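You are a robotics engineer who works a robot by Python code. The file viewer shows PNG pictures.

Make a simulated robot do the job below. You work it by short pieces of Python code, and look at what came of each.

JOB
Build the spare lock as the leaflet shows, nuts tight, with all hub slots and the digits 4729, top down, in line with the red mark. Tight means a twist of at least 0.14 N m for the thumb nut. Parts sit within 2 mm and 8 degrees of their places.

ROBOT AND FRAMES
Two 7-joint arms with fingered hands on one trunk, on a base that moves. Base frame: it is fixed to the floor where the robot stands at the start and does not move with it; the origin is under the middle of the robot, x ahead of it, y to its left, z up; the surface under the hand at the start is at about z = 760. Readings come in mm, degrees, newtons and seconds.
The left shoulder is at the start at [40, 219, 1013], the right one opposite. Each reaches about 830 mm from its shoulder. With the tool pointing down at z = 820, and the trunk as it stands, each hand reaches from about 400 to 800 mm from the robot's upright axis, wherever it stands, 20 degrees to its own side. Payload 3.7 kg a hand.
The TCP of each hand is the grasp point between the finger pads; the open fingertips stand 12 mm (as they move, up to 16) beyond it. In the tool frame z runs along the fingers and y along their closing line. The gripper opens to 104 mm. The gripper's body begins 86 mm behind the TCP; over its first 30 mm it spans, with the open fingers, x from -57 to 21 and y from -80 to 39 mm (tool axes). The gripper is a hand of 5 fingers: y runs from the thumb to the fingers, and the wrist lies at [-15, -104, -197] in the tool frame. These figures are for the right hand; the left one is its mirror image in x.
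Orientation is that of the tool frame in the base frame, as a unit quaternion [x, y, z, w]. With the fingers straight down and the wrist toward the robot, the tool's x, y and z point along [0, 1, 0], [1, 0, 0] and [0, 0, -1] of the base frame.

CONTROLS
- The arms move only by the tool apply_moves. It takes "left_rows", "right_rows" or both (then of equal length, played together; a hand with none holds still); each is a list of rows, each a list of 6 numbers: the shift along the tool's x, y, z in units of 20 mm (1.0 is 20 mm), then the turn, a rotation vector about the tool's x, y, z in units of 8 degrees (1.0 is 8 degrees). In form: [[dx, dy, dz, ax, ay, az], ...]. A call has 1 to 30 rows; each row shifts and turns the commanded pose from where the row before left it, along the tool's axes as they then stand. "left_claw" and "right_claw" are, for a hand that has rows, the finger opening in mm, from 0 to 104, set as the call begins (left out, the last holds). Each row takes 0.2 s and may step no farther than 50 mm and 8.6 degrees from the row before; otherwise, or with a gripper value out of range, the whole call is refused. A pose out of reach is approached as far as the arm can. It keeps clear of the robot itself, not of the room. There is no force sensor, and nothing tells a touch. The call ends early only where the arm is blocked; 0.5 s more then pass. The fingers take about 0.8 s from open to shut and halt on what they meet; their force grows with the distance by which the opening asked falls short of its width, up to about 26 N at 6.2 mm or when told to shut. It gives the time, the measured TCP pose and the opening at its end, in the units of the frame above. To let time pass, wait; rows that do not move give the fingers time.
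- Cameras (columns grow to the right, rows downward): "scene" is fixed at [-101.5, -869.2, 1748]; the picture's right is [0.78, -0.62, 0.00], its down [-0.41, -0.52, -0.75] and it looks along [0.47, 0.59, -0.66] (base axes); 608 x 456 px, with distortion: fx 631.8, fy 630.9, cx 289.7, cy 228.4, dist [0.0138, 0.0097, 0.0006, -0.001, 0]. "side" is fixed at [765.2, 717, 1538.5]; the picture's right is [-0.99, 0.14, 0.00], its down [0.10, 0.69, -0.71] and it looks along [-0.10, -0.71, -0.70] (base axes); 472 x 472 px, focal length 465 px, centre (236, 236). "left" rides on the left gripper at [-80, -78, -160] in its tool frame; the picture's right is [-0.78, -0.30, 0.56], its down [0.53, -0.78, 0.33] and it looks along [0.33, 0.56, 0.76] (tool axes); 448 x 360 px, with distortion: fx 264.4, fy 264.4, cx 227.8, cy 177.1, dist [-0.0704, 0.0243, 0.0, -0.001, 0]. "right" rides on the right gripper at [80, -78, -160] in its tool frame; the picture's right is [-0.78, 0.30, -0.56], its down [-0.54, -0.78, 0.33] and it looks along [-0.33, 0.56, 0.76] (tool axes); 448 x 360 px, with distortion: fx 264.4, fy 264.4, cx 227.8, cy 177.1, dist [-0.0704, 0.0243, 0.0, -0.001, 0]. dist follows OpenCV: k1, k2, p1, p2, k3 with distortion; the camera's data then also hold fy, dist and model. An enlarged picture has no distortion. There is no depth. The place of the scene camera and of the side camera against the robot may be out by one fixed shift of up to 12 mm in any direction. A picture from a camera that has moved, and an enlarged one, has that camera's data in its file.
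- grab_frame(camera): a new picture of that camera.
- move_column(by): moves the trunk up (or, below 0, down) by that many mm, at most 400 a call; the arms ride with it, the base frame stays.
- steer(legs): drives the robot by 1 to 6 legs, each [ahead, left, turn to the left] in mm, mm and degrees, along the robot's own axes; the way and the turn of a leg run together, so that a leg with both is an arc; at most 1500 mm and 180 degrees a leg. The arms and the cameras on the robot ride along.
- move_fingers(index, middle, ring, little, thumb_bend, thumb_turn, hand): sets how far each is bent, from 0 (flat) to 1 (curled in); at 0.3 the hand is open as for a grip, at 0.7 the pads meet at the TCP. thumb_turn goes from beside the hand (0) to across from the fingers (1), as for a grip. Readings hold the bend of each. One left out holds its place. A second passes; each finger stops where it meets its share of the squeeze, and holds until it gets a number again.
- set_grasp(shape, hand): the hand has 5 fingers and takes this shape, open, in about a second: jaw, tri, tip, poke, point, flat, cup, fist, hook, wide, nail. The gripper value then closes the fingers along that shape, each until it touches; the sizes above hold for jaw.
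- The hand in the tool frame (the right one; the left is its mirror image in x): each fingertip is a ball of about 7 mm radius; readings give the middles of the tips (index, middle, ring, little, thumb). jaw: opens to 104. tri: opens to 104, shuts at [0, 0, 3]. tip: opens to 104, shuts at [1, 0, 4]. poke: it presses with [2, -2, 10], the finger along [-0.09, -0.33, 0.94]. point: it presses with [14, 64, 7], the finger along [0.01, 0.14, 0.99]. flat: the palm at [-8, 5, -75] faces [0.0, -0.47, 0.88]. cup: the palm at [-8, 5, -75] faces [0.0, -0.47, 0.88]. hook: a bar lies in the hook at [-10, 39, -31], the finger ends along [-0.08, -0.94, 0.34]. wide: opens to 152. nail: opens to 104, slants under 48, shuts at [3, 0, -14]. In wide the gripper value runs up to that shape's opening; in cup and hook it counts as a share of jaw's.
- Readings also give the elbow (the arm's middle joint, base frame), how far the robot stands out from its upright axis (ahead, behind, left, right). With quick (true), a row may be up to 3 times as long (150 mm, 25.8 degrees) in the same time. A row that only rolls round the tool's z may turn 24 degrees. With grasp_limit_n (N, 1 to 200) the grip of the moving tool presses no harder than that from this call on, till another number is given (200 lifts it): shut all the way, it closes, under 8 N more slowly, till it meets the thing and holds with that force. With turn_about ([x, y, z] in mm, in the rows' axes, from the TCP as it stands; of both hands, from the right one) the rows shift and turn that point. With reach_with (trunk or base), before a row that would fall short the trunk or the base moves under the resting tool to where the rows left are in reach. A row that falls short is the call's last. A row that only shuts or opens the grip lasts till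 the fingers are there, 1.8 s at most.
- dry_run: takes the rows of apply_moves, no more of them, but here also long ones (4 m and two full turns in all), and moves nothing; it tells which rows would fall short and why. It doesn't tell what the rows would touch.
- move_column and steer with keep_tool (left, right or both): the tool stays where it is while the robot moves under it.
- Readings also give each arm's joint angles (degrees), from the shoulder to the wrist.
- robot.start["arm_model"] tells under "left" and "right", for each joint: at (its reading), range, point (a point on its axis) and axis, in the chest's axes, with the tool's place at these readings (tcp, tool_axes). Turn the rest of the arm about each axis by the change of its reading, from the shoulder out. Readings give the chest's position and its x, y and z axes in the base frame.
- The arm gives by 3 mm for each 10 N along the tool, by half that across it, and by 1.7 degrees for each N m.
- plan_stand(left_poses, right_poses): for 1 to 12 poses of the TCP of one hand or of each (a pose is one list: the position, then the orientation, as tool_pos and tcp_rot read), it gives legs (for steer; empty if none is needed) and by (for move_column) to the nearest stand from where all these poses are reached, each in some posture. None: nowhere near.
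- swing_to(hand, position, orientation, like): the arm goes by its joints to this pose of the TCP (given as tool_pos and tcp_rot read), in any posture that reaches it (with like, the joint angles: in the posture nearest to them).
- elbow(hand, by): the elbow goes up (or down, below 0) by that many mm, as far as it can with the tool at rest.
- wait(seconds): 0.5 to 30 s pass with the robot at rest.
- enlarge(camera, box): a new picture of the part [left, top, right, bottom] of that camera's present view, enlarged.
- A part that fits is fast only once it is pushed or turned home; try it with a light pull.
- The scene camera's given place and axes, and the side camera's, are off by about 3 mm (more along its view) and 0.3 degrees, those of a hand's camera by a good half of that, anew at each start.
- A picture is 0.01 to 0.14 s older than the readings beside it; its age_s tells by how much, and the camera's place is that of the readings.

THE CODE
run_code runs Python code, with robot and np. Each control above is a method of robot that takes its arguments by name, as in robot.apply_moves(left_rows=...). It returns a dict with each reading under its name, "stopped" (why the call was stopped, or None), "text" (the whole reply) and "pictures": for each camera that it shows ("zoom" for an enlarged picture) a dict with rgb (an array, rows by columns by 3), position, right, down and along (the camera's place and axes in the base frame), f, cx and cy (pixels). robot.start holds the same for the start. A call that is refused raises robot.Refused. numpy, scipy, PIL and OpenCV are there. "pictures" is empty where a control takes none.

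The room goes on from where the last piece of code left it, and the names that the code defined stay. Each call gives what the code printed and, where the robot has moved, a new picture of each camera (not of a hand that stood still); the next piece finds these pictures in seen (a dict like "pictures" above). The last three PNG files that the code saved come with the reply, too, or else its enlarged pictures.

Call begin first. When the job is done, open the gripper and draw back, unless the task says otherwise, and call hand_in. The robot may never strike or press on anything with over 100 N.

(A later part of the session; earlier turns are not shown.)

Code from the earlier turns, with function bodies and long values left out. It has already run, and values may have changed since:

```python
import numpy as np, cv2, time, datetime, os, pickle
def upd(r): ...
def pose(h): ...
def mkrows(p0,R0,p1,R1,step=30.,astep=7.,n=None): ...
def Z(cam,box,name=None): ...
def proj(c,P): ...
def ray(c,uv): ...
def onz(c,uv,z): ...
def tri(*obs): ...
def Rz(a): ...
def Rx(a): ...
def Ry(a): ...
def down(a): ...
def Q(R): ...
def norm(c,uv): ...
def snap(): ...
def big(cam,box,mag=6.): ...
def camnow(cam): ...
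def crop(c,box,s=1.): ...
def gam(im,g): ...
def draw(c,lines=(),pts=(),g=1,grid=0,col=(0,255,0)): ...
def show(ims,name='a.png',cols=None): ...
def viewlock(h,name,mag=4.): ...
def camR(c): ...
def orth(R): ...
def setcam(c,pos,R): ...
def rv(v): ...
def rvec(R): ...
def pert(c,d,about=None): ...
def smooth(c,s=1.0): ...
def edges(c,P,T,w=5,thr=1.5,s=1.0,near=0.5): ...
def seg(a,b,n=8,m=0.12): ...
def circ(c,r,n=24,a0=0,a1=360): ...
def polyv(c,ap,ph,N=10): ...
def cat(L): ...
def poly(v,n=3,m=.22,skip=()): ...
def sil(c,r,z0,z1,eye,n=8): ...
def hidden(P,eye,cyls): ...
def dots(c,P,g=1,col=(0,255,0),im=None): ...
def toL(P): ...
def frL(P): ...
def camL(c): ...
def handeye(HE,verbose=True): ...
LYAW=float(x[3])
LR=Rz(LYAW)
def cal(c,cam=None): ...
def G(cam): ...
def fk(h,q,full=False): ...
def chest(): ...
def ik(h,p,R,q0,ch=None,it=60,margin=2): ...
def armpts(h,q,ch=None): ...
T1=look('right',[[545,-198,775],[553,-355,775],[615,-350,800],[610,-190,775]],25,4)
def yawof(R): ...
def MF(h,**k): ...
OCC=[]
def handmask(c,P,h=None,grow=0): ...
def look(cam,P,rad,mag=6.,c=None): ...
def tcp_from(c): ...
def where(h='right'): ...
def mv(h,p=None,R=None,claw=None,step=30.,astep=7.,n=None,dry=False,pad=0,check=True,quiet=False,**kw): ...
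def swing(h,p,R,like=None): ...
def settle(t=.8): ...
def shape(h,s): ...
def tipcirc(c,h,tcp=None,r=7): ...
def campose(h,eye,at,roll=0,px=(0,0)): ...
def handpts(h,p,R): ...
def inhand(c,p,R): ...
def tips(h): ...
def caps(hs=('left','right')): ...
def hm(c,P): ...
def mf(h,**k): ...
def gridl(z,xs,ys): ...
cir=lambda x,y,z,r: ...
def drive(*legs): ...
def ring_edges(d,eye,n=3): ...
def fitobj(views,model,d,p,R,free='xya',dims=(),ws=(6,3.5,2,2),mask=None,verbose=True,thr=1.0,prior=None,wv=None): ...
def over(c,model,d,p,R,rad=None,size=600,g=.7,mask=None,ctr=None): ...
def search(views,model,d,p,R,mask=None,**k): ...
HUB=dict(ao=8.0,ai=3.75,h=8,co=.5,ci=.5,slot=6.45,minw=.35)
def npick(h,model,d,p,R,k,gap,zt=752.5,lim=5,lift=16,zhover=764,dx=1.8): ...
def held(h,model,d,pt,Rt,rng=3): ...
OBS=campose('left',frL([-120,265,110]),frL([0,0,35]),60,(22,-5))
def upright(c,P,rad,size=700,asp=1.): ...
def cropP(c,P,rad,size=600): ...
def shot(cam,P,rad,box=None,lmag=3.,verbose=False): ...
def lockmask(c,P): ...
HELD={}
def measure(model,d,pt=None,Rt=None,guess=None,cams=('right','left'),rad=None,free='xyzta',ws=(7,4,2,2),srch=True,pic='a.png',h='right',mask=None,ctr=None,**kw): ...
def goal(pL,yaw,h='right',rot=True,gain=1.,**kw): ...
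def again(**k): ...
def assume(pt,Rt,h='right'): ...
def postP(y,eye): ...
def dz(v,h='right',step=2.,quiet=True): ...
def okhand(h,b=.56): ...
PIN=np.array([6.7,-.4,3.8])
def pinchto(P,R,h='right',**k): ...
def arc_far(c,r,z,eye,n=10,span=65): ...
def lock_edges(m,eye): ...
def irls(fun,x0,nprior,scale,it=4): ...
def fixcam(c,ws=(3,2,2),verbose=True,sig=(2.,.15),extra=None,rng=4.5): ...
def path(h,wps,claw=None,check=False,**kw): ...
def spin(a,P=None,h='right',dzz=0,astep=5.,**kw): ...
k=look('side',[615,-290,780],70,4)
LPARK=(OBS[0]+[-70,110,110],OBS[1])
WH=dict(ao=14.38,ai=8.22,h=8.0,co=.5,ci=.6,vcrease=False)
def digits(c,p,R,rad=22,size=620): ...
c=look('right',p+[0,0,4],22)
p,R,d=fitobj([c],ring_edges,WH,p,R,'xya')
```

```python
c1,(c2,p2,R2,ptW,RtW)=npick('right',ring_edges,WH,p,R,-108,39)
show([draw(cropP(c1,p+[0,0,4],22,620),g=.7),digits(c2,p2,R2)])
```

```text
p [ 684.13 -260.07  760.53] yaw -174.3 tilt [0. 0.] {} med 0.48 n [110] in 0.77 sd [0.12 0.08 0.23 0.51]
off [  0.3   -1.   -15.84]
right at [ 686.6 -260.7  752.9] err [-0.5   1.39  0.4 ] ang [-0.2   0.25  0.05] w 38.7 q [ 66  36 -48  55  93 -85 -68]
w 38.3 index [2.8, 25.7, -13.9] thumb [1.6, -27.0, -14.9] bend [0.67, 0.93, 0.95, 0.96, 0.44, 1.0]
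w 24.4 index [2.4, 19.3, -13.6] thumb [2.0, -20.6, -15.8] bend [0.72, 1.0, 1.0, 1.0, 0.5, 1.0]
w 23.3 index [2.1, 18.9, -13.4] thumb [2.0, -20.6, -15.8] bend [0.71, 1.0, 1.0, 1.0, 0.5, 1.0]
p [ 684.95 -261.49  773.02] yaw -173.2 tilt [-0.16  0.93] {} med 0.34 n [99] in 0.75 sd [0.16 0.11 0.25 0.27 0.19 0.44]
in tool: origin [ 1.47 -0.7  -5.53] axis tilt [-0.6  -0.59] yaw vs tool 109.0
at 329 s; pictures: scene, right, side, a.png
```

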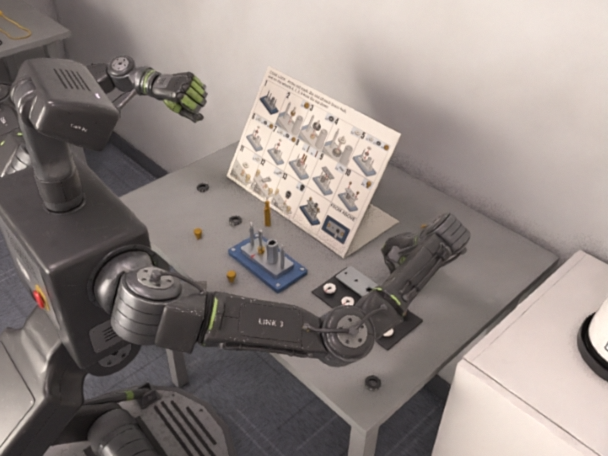

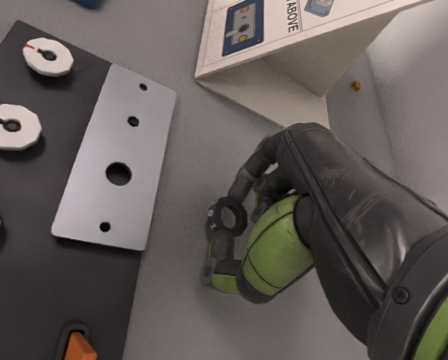

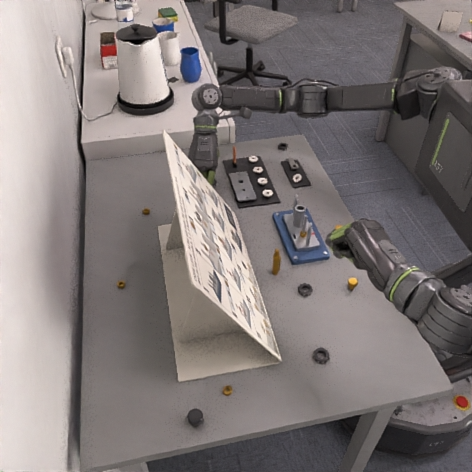

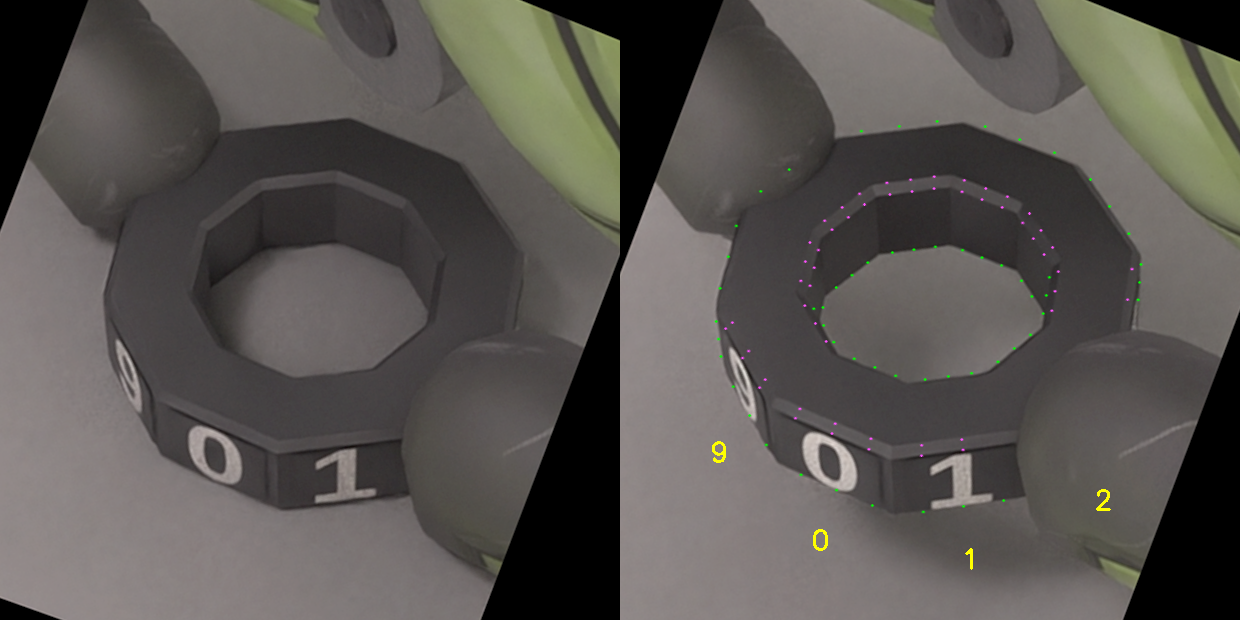

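```python
dz(110,step=20)
mv('right',[600,-220,900],down(55))
drive([-100,0,0])
mv('left',OBS[0]+[0,0,40],OBS[1]);mv('left',*OBS)
OCC[:]=[(0,0,8.4,0,8.4)]
assume(ptW,RtW)
goal([0,-38,100],159)
goal([0,-38,58],159,step=8);settle(1)
measure(ring_edges,WH,ptW,RtW)
```

```text
right at [ 598.8 -218.4  898. ] err [-1.2  1.6 -2. ] ang [-0.25 -0.04 -0.28] w 23.4 q [ 70  52 -46  99  90 -83 -13]
base [2.8, -0.1, -0.1] stands [562.0, 419.0, 601.0, 539.0] chest [2.8, -0.9, 1011.8] L [437.6, 220.5, 993.8] R [498.2, -217.8, 899.4]
left at [508.6 107.5 922.1] err [-0.56 -0.82  0.08] ang [-0.1   0.08 -0.08] w 0.0 q [ 58  61 -55 110 131 -26 -78]
left at [509.4 108.9 881.7] err [ 0.24  0.58 -0.32] ang [-0.22 -0.17 -0.02] w 0.0 q [ 50  59 -52 109 132 -26 -85]
right at [501.2 -64.4 877.5] err [ 1.94  0.88 -0.4 ] ang [-0.25 -0.2  -0.1 ] w 23.9 q [ 72  34 -54 102  76 -80   6]
right at [501.1 -65.4 835.1] err [ 1.84 -0.12 -0.8 ] ang [ 0.   -0.17 -0.1 ] w 24.2 q [ 67  34 -56 103  72 -76   5]
LOCK pos [  0.52 -38.06  57.79] yaw 158.2 tilt [-1.18 -1.71] | tool [ 1.56 -0.71 -5.63] | tcp-cmd [ 0.62 -0.08 -0.3 ]
at 341 s; pictures: scene, right, left, side, a.png
```

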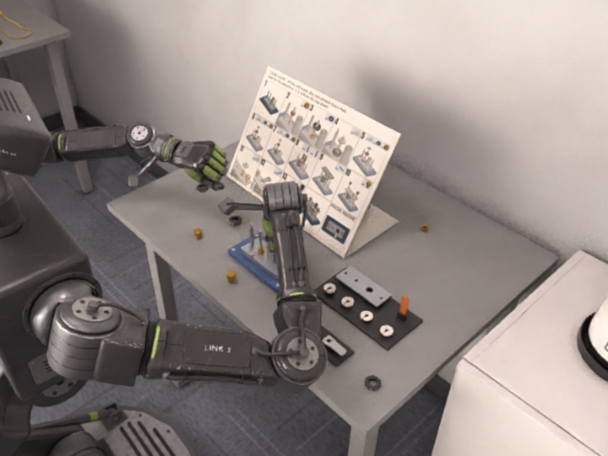

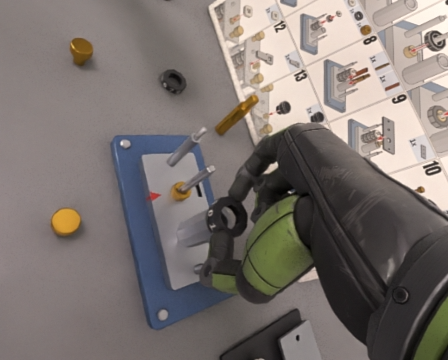

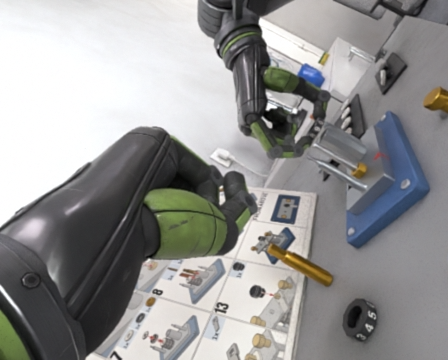

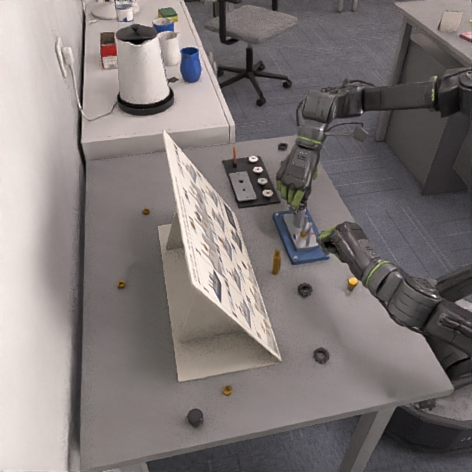

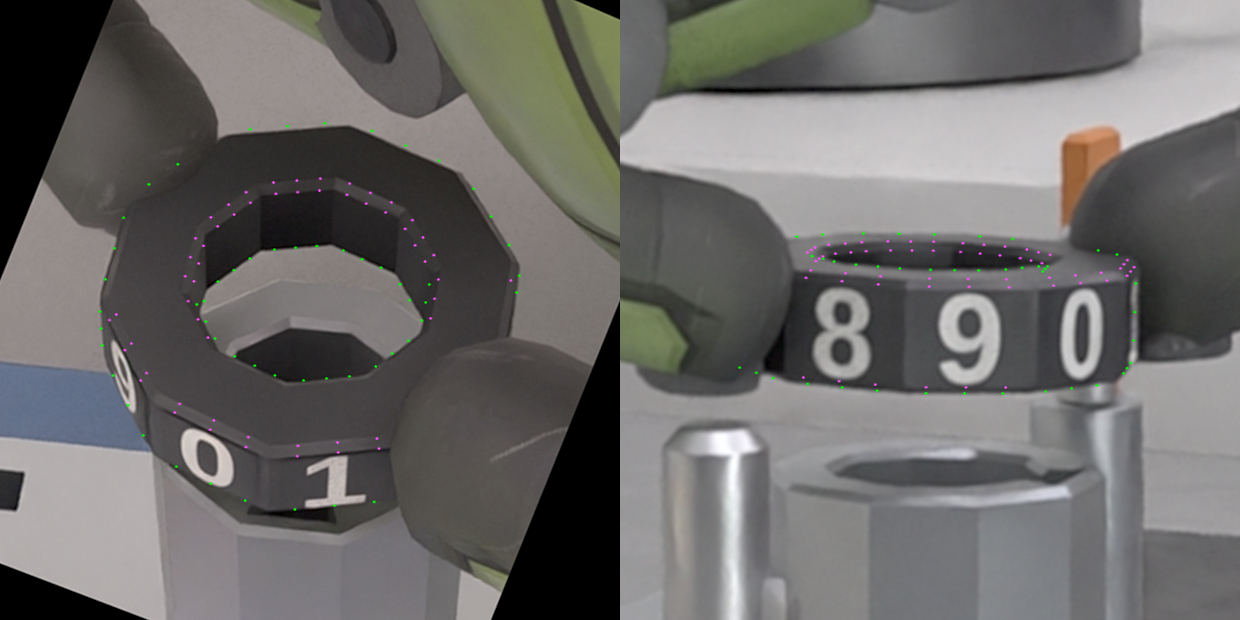

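```python
goal([0,-38,52],159,step=3);dz(-1.8);settle(.6)
mv('right',claw=40,grasp_limit_n=200);settle(.5)
dz(55,step=12)
okhand('right',.54)
Rg=down(LYAW-21)
mv('right',frL([0,-38,95])-Rg@PIN,Rg);settle()
p,R=measure(ring_edges,WH,guess=(frL([0,-38,50.1]),LR@Rz(159)))
```

```text
right at [500.1 -65.8 829.3] err [ 1.46 -0.39 -0.79] ang [0.27 0.   0.01] w 23.9 q [ 68  34 -56 102  73 -77   4]
right at [500.5 -66.2 828.7] err [ 1.86 -0.79  0.41] ang [ 0.16  0.04 -0.13] w 41.3 q [ 68  34 -56 102  72 -77   4]
w 42.3 index [4.9, 27.9, 4.0] thumb [6.9, -29.8, 3.1] bend [0.54, 0.14, 0.14, 0.14, 0.55, 0.96]
right at [495.5 -71.8 882. ] err [-0.61 -0.2  -0.23] ang [ 0.    0.   -0.18] w 42.3 q [  86   25  -73  109   53 -108   89]
LOCK pos [ -0.53 -38.09  50.51] yaw 159.3 tilt [ 0.04 -0.09] | tool [ 7.31  0.9  48.02] | tcp-cmd [-2.03 -0.25 -0.26]
at 358 s; pictures: scene, right, side, a.png
```

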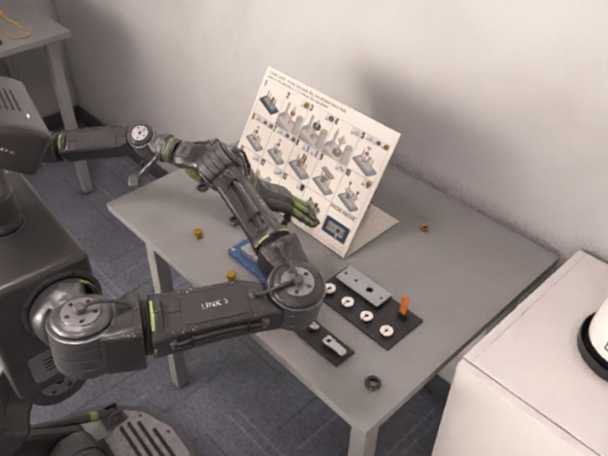

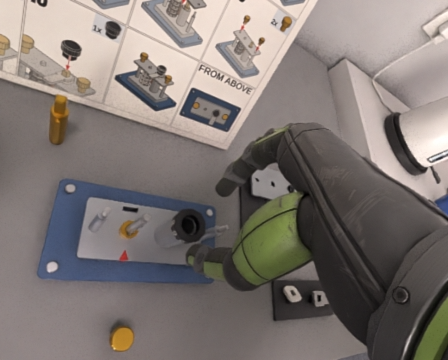

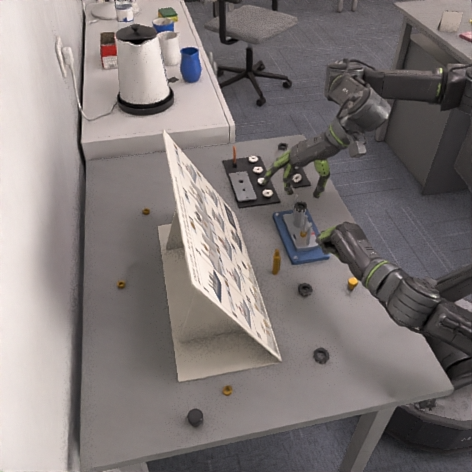

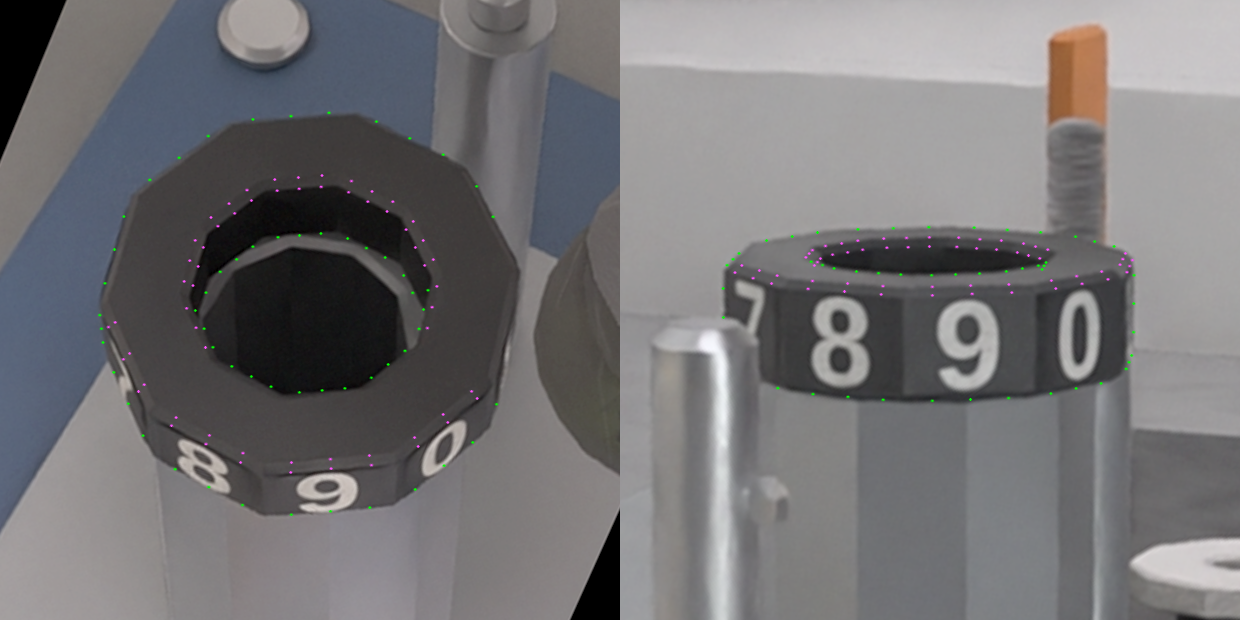

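```python
Rg=down(yawof(R)-180)
pinchto(p+[0,0,12],Rg,step=8,grasp_limit_n=8,quiet=True)
pinchto(p+[0,0,4.0],Rg,step=3,quiet=True);settle()
p,R=measure(ring_edges,WH,guess=(p,R),cams=('right',),free='xya',srch=False,pic=None);e=HELD['tp']+HELD['tR']@PIN-p;print(LR.T@e)
if np.linalg.norm(e-[0,0,4])>.9: pinchto(p+[0,0,4.0],Rg,quiet=True);settle()
mf('right',index=.65,thumb_bend=.65,thumb_turn=.95);tips('right');settle(1);tips('right')
dz(5);settle();tips('right')
p,R=measure(ring_edges,WH,guess=(p+[0,0,5],R))
```

```text
LOCK pos [ -0.53 -38.15  50.51] yaw 158.7 tilt [ 0.04 -0.09] | tool [ 6.59 -1.48  6.83] | tcp-cmd [-0.96 -0.51 -1.23]
[ 1.05 -0.27  3.03]
w 25.6 index [7.6, 23.2, 6.2] thumb [7.1, -16.7, 3.9] bend [0.56, 0.14, 0.14, 0.14, 0.65, 0.97]
w 24.8 index [6.1, 24.7, 5.7] thumb [4.5, -14.8, 3.9] bend [0.55, 0.14, 0.14, 0.14, 0.65, 0.98]
w 24.6 index [6.1, 24.7, 5.7] thumb [5.0, -13.7, 2.9] bend [0.54, 0.14, 0.14, 0.14, 0.66, 0.98]
LOCK pos [  0.11 -37.47  55.71] yaw 154.2 tilt [ 1.61 -1.48] | tool [ 8.17 -0.01  8.37] | tcp-cmd [-1.16 -1.07 -0.46]
at 366 s; pictures: scene, right, side, a.png
```

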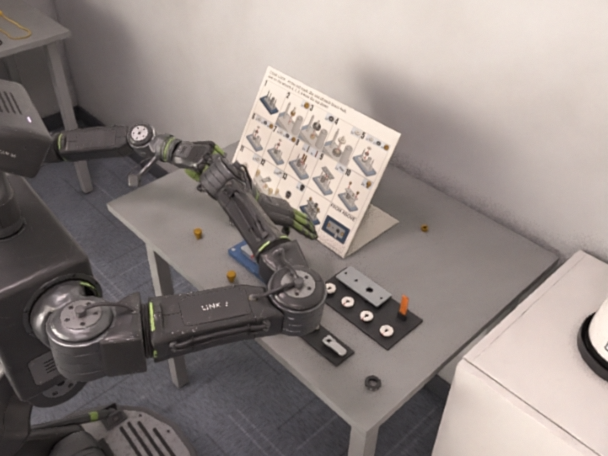

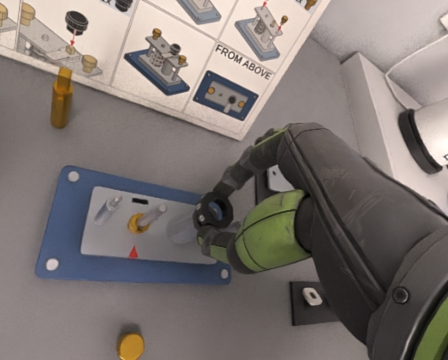

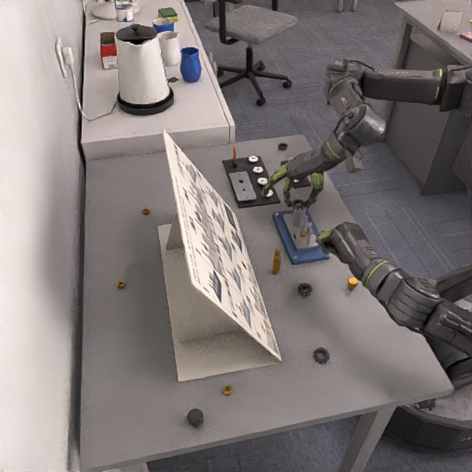

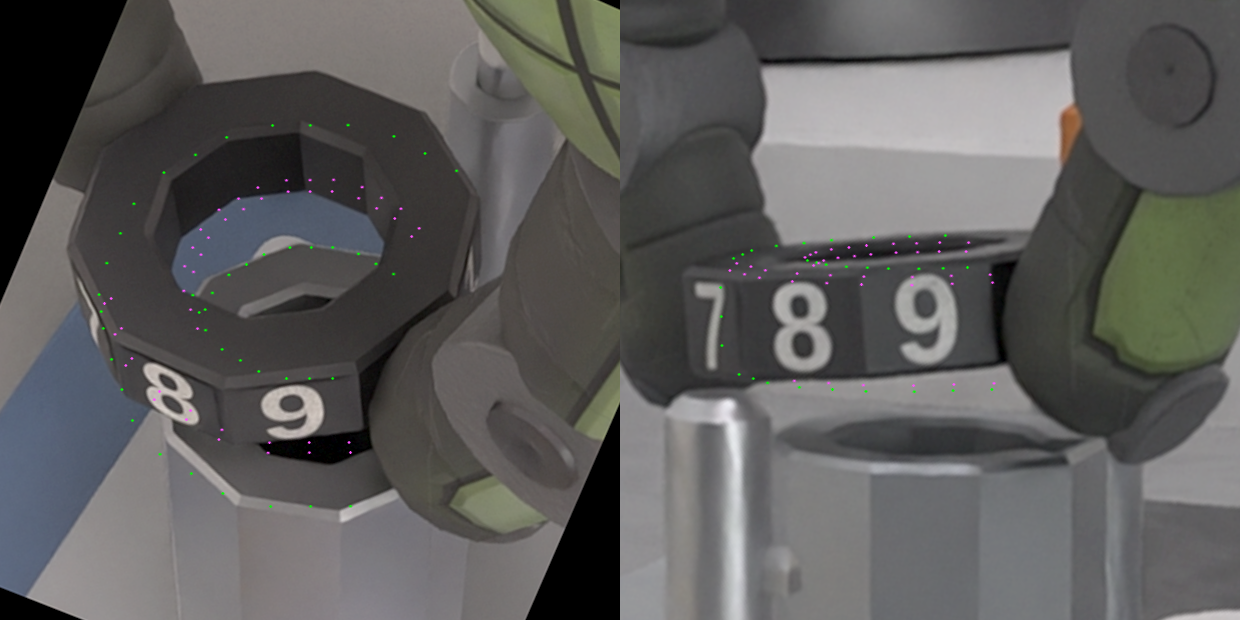

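```python
tp,tR=HELD['tp'],HELD['tR']
p=tp+tR@[5.8,5.5,8.3];R=tR@Rx(-5)@tR.T@LR@Rz(155)
best=None
for t in(-6,0,6):
    Rr=rv(tR[:,0]*t)@LR@Rz(155)
    p1,R1=search(HELD['vs'],ring_edges,WH,p,Rr,rng=2.8,step=.7,yaws=[-8,-4,0,4,8],zs=(-2,-1,0,1,2),mask=lockmask)
    p1,R1,_=fitobj(HELD['vs'],ring_edges,WH,p1,R1,'xyzta',ws=(8,6,4,2,2),mask=lockmask)
settle(2)
p,R=measure(ring_edges,WH,guess=(p1,R1));tips('right');inhand(HELD['vs'][0],p,R)
```

```text
p [502.66 -68.55 837.22] yaw 164.1 tilt [1.12 2.92] {} med 0.49 n [63, 26] in 0.63 sd [0.05 0.05 0.07 0.2  0.3  0.6 ]
p [503.28 -68.84 837.03] yaw 162.4 tilt [ 5.18 -0.56] {} med 0.66 n [96, 18] in 0.59 sd [0.04 0.05 0.08 0.2  0.27 0.51]
p [502.45 -67.75 838.96] yaw 163.5 tilt [ 5.16 -1.24] {} med 0.36 n [101, 33] in 0.76 sd [0.03 0.03 0.04 0.19 0.2  0.52]
LOCK pos [  4.68 -41.14  55.32] yaw 159.7 tilt [ 4.65 -1.3 ] | tool [6.38 5.56 8.81] | tcp-cmd [-1.17 -1.1  -0.41]
w 24.6 index [6.1, 24.7, 5.7] thumb [5.0, -13.7, 2.9] bend [0.54, 0.14, 0.14, 0.14, 0.65, 0.98]
in tool: origin [6.38 5.56 8.81] axis tilt [-0.35 -4.92] yaw vs tool 180.3
at 368 s; pictures: scene, side, a.png
```

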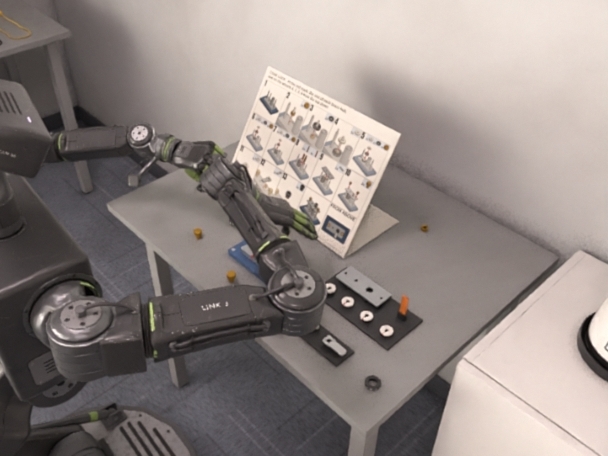

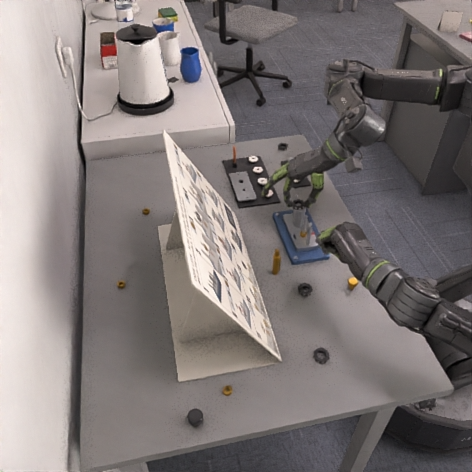

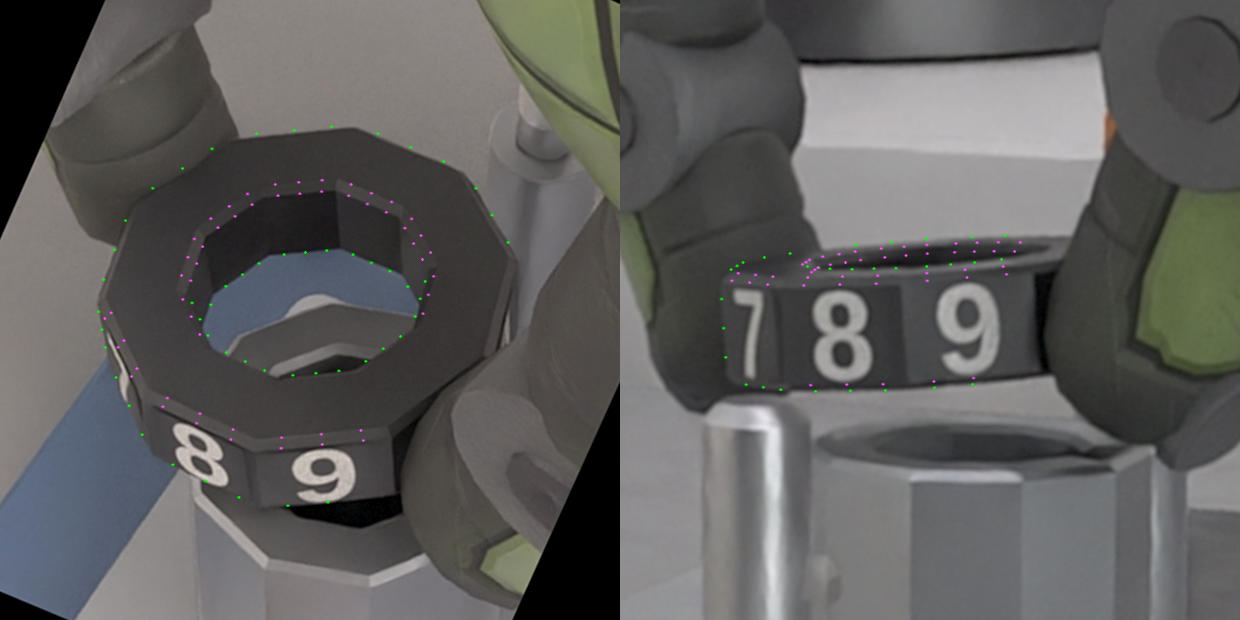

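```python
dz(20,step=6)
goal([0,-15,76],190)
goal([0,0,72],213.6);settle()
again(pic='b.png')
goal([0,0,66],213.6,step=4)
goal([0,0,14],213.6,step=5);settle()
again()
```

```text
right at [492.5 -49.8 868.1] err [-0.09 -1.01 -0.01] ang [-0.09 -0.06 -0.28] w 24.6 q [ 87  33 -79 115  53 -83  67]
right at [494.5 -35.3 864.3] err [-0.48 -0.29  0.19] ang [-0.07 -0.31  0.02] w 24.6 q [ 87  37 -79 111  65 -66  40]
LOCK pos [ 0.71 -0.16 72.78] yaw 214.0 tilt [ 0.14 -0.06] | tool [6.47 5.32 8.49] | tcp-cmd [-0.25 -1.12  0.05]
right at [494.1 -37.6 855.9] err [-0.08 -2.71 -1.43] ang [ 0.16 -0.09 -0.29] w 24.6 q [ 86  37 -79 112  64 -66  41]
right at [493.8 -35.7 805.4] err [-0.38 -0.81  0.07] ang [ 0.01 -0.14 -0.3 ] w 24.3 q [ 80  37 -82 112  56 -62  42]
LOCK pos [-0.14  0.68 13.22] yaw 213.6 tilt [-0.68 -0.28] | tool [6.37 5.5  8.85] | tcp-cmd [-0.64 -0.5  -0.38]
at 377 s; pictures: scene, right, side, b.png, a.png
```

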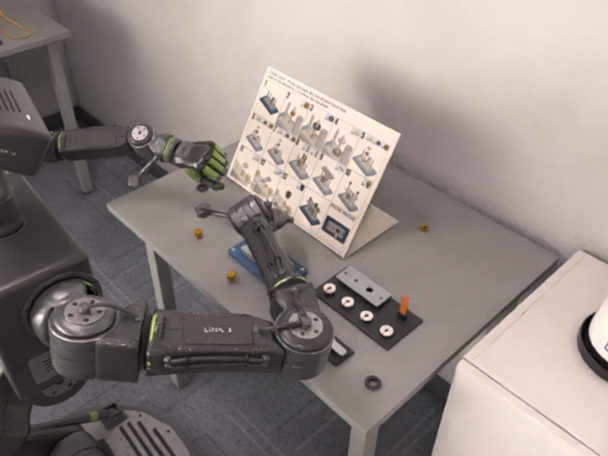

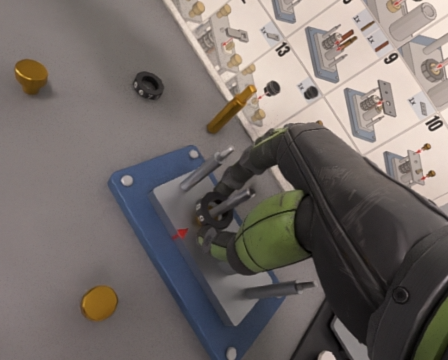

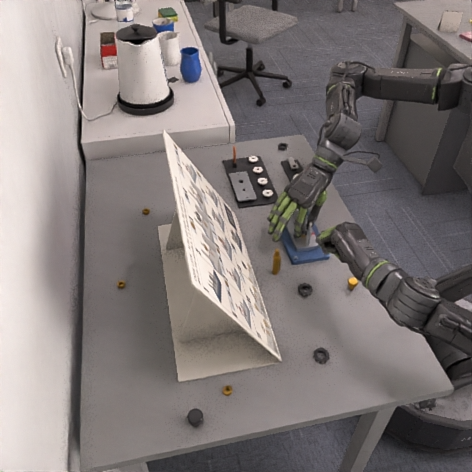

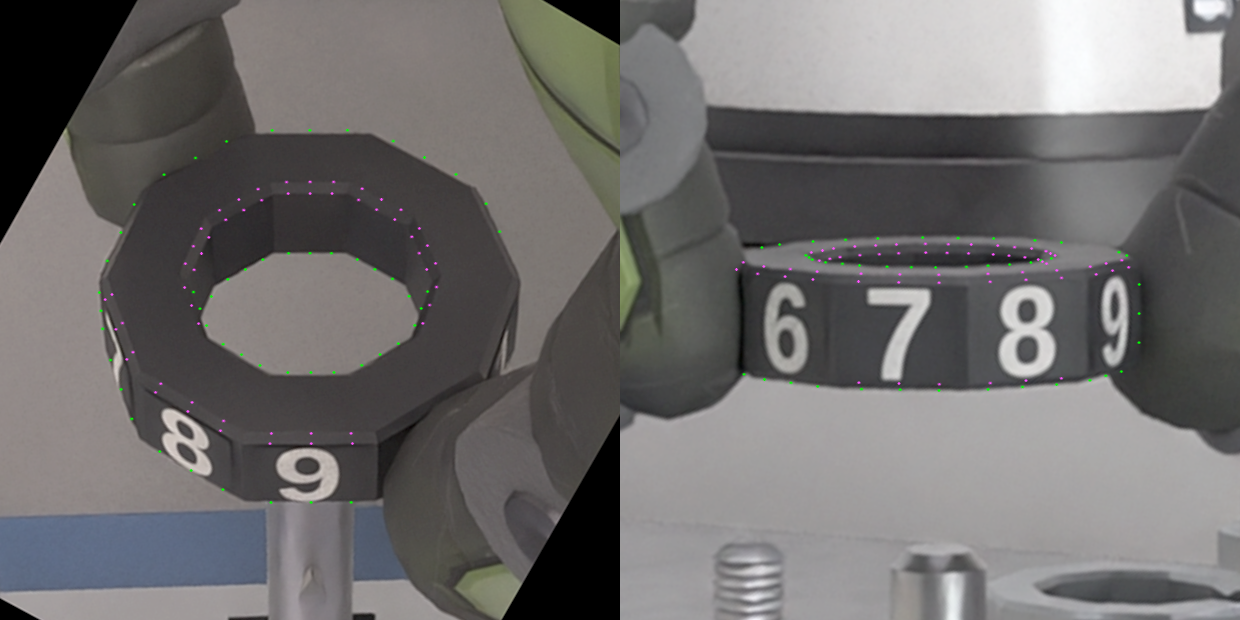

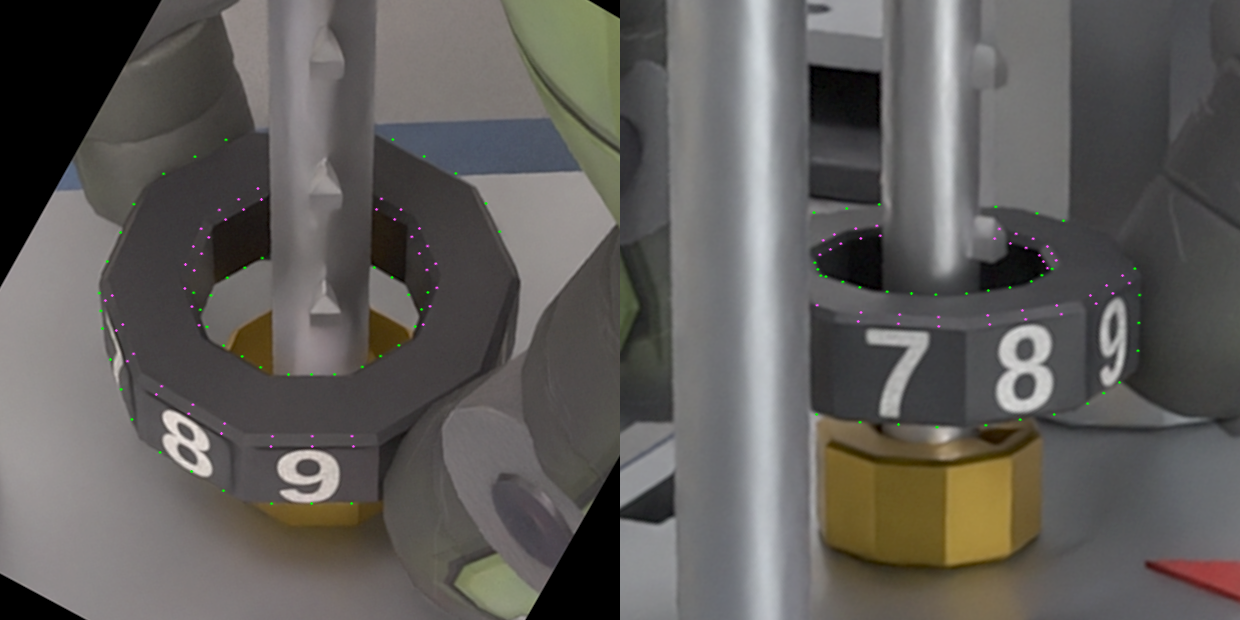

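```python
goal([0.1,-0.15,10],213.6,step=2);settle(.6)
again(pic=None)
goal([0.1,-0.15,5.0],213.6,step=1.2);settle()
again();tips('right')
```

```text
right at [494.5 -35.5 802.1] err [-0.07  0.15 -0.08] ang [ 0.28 -0.14 -0.08] w 24.6 q [ 80  37 -82 111  57 -62  42]
LOCK pos [-0.13  0.2  10.07] yaw 213.8 tilt [ 0.55 -0.3 ] | tool [6.39 5.48 8.76] | tcp-cmd [-0.85 -0.2  -0.43]
right at [495.3 -36.  797.4] err [ 0.59 -0.06  0.26] ang [ 0.25  0.07 -0.03] w 24.7 q [ 79  37 -82 111  56 -62  42]
LOCK pos [ 0.16 -0.22  5.9 ] yaw 213.0 tilt [0.64 0.18] | tool [6.43 5.83 8.87] | tcp-cmd [-0.96 -0.51  0.56]
w 24.6 index [6.1, 24.7, 5.7] thumb [5.0, -13.7, 2.9] bend [0.54, 0.14, 0.14, 0.14, 0.66, 0.98]
at 380 s; pictures: scene, right, side, a.png
```

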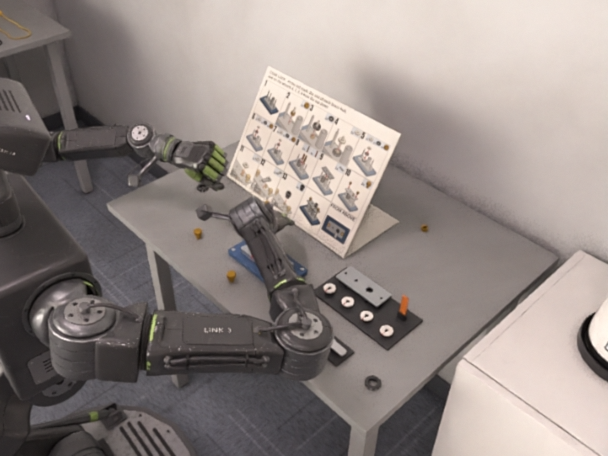

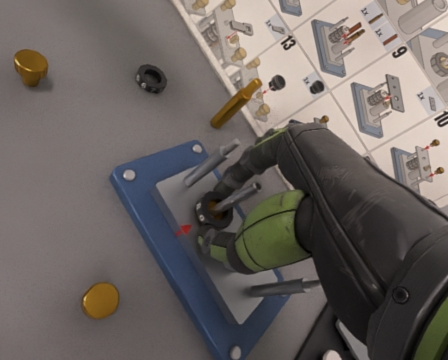

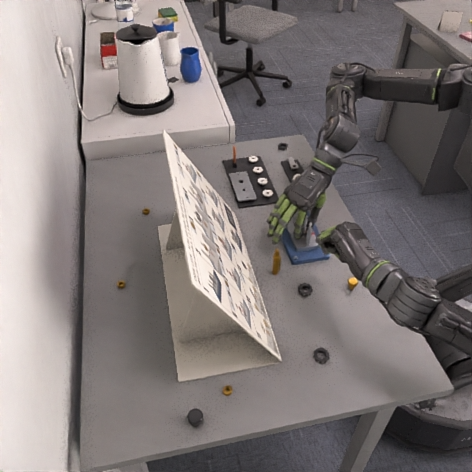

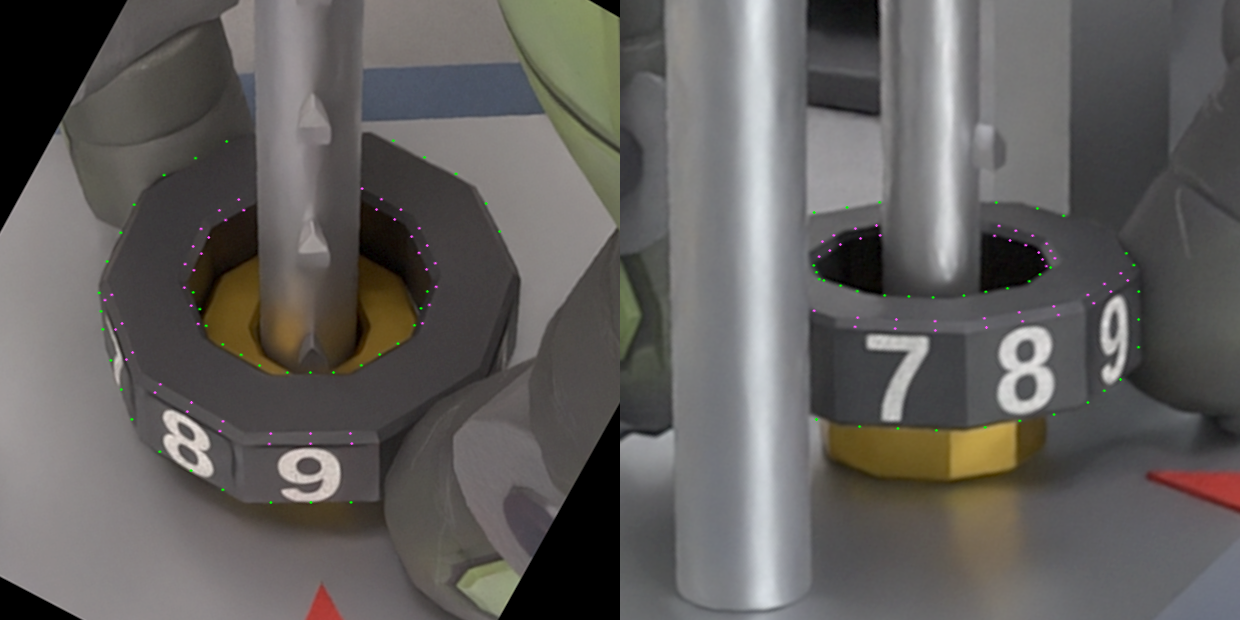

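```python
spin(2.8,frL([0,0,5]),dzz=-1.2);settle(.5)
mf('right',index=.48);tips('right')
mf('right',index=.48,thumb_bend=.58,thumb_turn=.95);tips('right')
dz(30,step=6);settle()
OCC[:]=[]
p,R=measure(ring_edges,WH,guess=(frL([0,0,1]),LR@Rz(216)))
```

```text
w 30.1 index [5.8, 33.0, 5.6] thumb [7.7, -11.5, 2.6] bend [0.49, 0.14, 0.14, 0.14, 0.66, 0.96]
w 48.5 index [5.6, 34.8, 2.8] thumb [4.2, -27.6, 1.5] bend [0.49, 0.14, 0.14, 0.14, 0.58, 0.97]
LOCK pos [ 0.59  0.49 -0.22] yaw 211.3 tilt [ 0.65 -0.73] | tool [ 7.07  2.74 42.53] | tcp-cmd [-0.11  0.   -0.55]
at 387 s; pictures: scene, right, side, a.png
```

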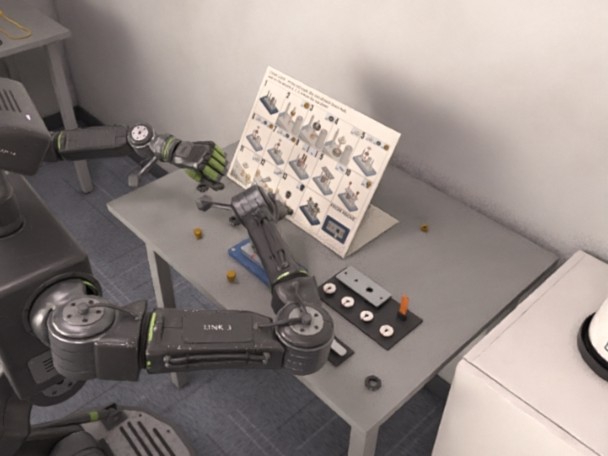

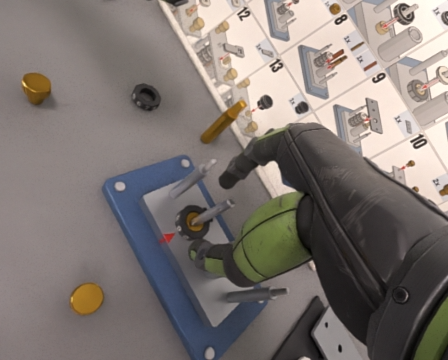

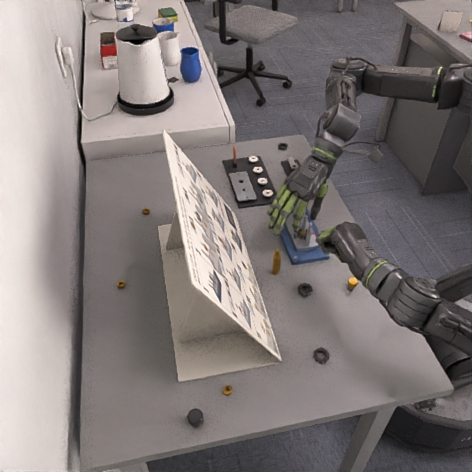

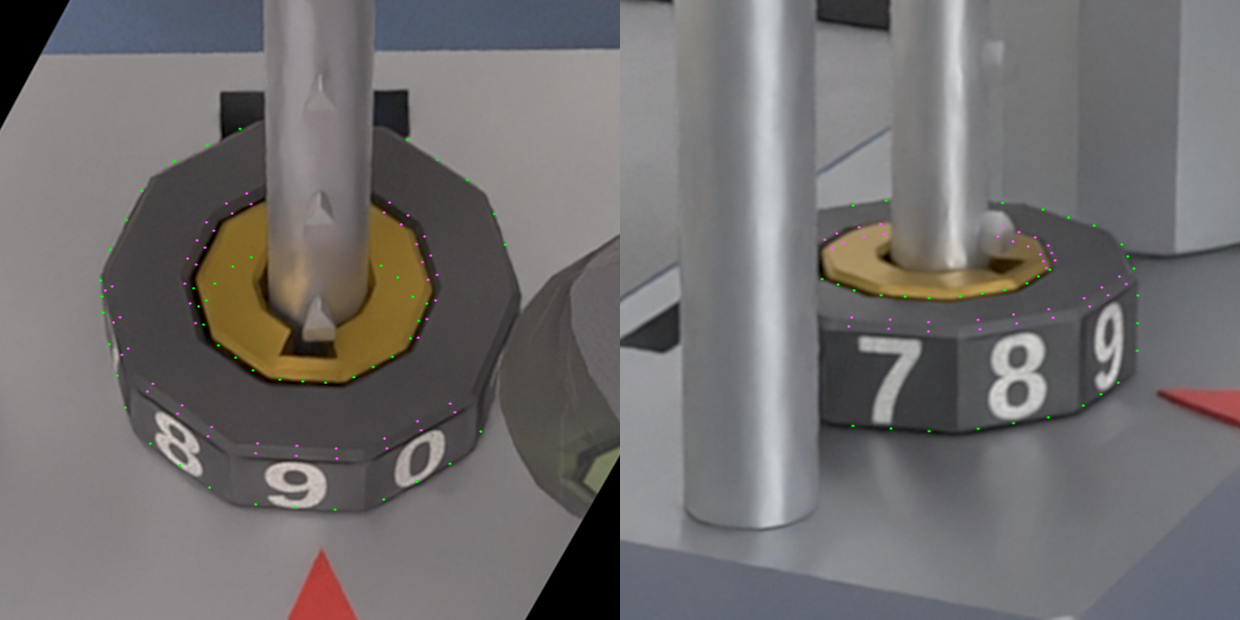

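```python
def ring_top(d,eye):
    P,T,v=ring_edges(d,eye);v=v*(P[:,2]>d['h']-.7);return P,T,v
def ring_out(d,eye):
    P,T,v=ring_edges(d,eye);r=np.linalg.norm(P[:,:2],axis=1);v=v*((r>d['ao']-1.5)|((P[:,2]>d['h']-.1)));return P,T,v
PITCH=12.5
def stackcheck(lv,dig,pic='a.png'):
    z=lv*PITCH;y0=180-36*dig
    p,R=measure(ring_out,WH,guess=(frL([0,0,z]),LR@Rz(y0)),free='xyza',pic=None,srch=False,ws=(9,6,4,2,2));vs=HELD['vs']
    ph,Rh,_=fitobj(vs,ring_top,HUB,frL([*toL(p)[:2],z]),LR@Rz(yawof(LR.T@R)+36*dig),'xyza',ws=(3,2,2),mask=lockmask,verbose=False)
    ew=(yawof(LR.T@R)-y0+180)%360-180;eh=(yawof(LR.T@Rh))%360-180
    print('level',lv,'wheel off %.1f'%ew,'hub off %.1f'%eh,'hub at',toL(ph))
    if pic:show([over(vs[0],ring_out,WH,p,R,19,620,mask=lockmask),over(vs[0],ring_top,HUB,ph,Rh,12,620,mask=lockmask),over(vs[1],ring_out,WH,p,R,19,620,mask=lockmask)],pic)
    return ew,eh
stackcheck(0,9)
```

```text
LOCK pos [ 0.66  0.43 -0.33] yaw 212.0 tilt [0. 0.] | tool [ 6.98  2.75 42.64] | tcp-cmd [-0.12  0.01 -0.55]
level 0 wheel off -4.0 hub off -4.2 hub at [ 0.3   0.22 -0.26]
at 387 s; pictures: a.png
```

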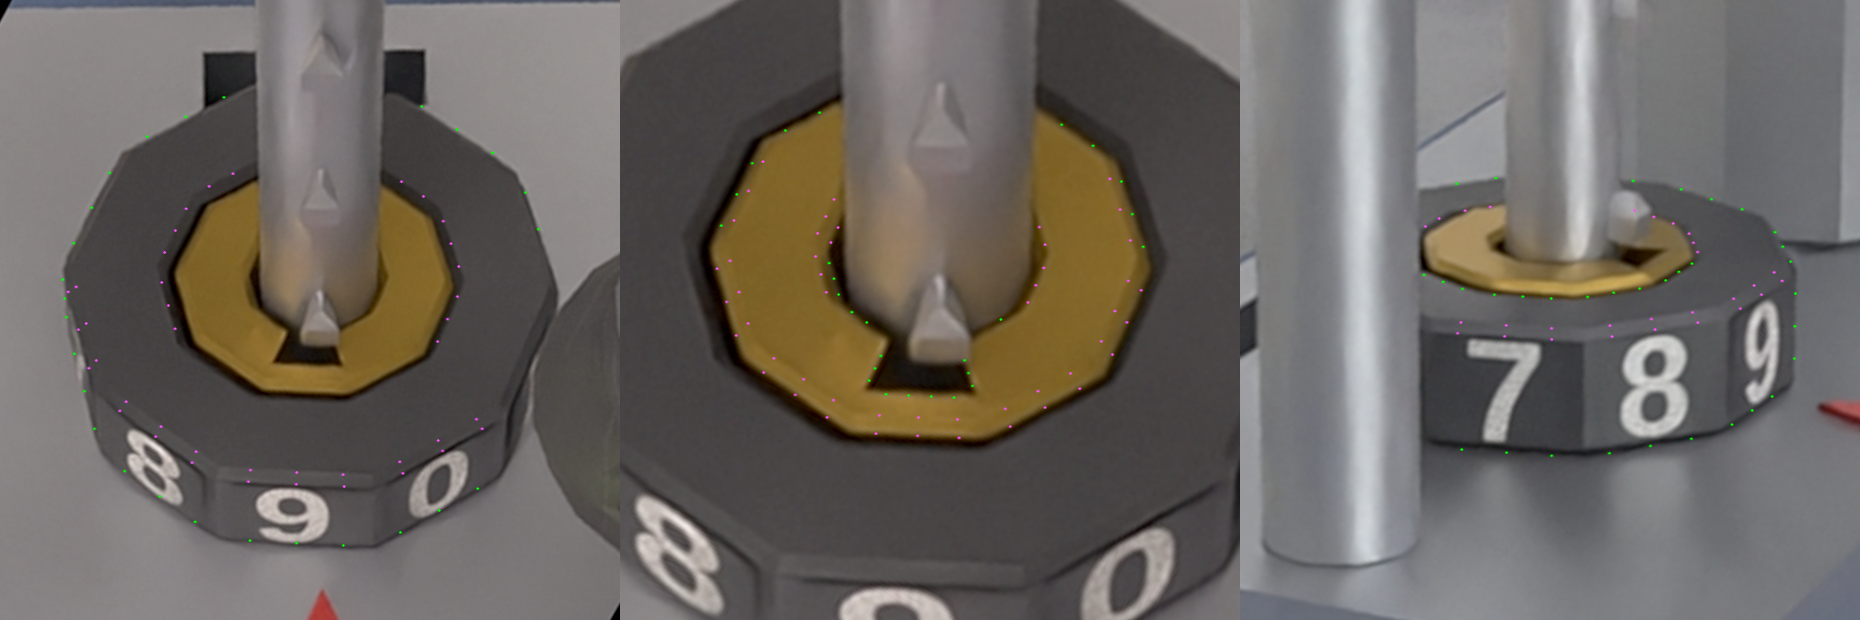

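```python
Rg=down(LYAW+32)
mf('right',index=.55,thumb_bend=.55,thumb_turn=.95)
pinchto(frL([.3,.2,14]),Rg,step=8,quiet=True)
pinchto(frL([.3,.2,8.3]),Rg,step=2,quiet=True);settle()
mf('right',index=.615,thumb_bend=.615,thumb_turn=.95);settle(1);tips('right')
stackcheck(0,9,None)
spin(7,frL([0,0,5]),astep=2);settle()
stackcheck(0,9)
```

```text
w 26.3 index [6.1, 18.9, 4.0] thumb [5.2, -21.6, 3.9] bend [0.6, 0.14, 0.14, 0.14, 0.61, 0.97]
LOCK pos [-0.37 -0.14 -0.17] yaw 212.8 tilt [0. 0.] | tool [ 6.6  -1.13 13.44] | tcp-cmd [-0.26  0.04  0.6 ]
level 0 wheel off -3.2 hub off -2.0 hub at [-0.17 -0.18 -0.29]
LOCK pos [-0.05 -0.76 -0.25] yaw 220.2 tilt [0. 0.] | tool [ 6.49 -0.6  13.65] | tcp-cmd [-0.35 -0.77  0.72]
level 0 wheel off 4.2 hub off 4.3 hub at [-0.05 -0.52 -0.21]
at 396 s; pictures: scene, right, side, a.png
```

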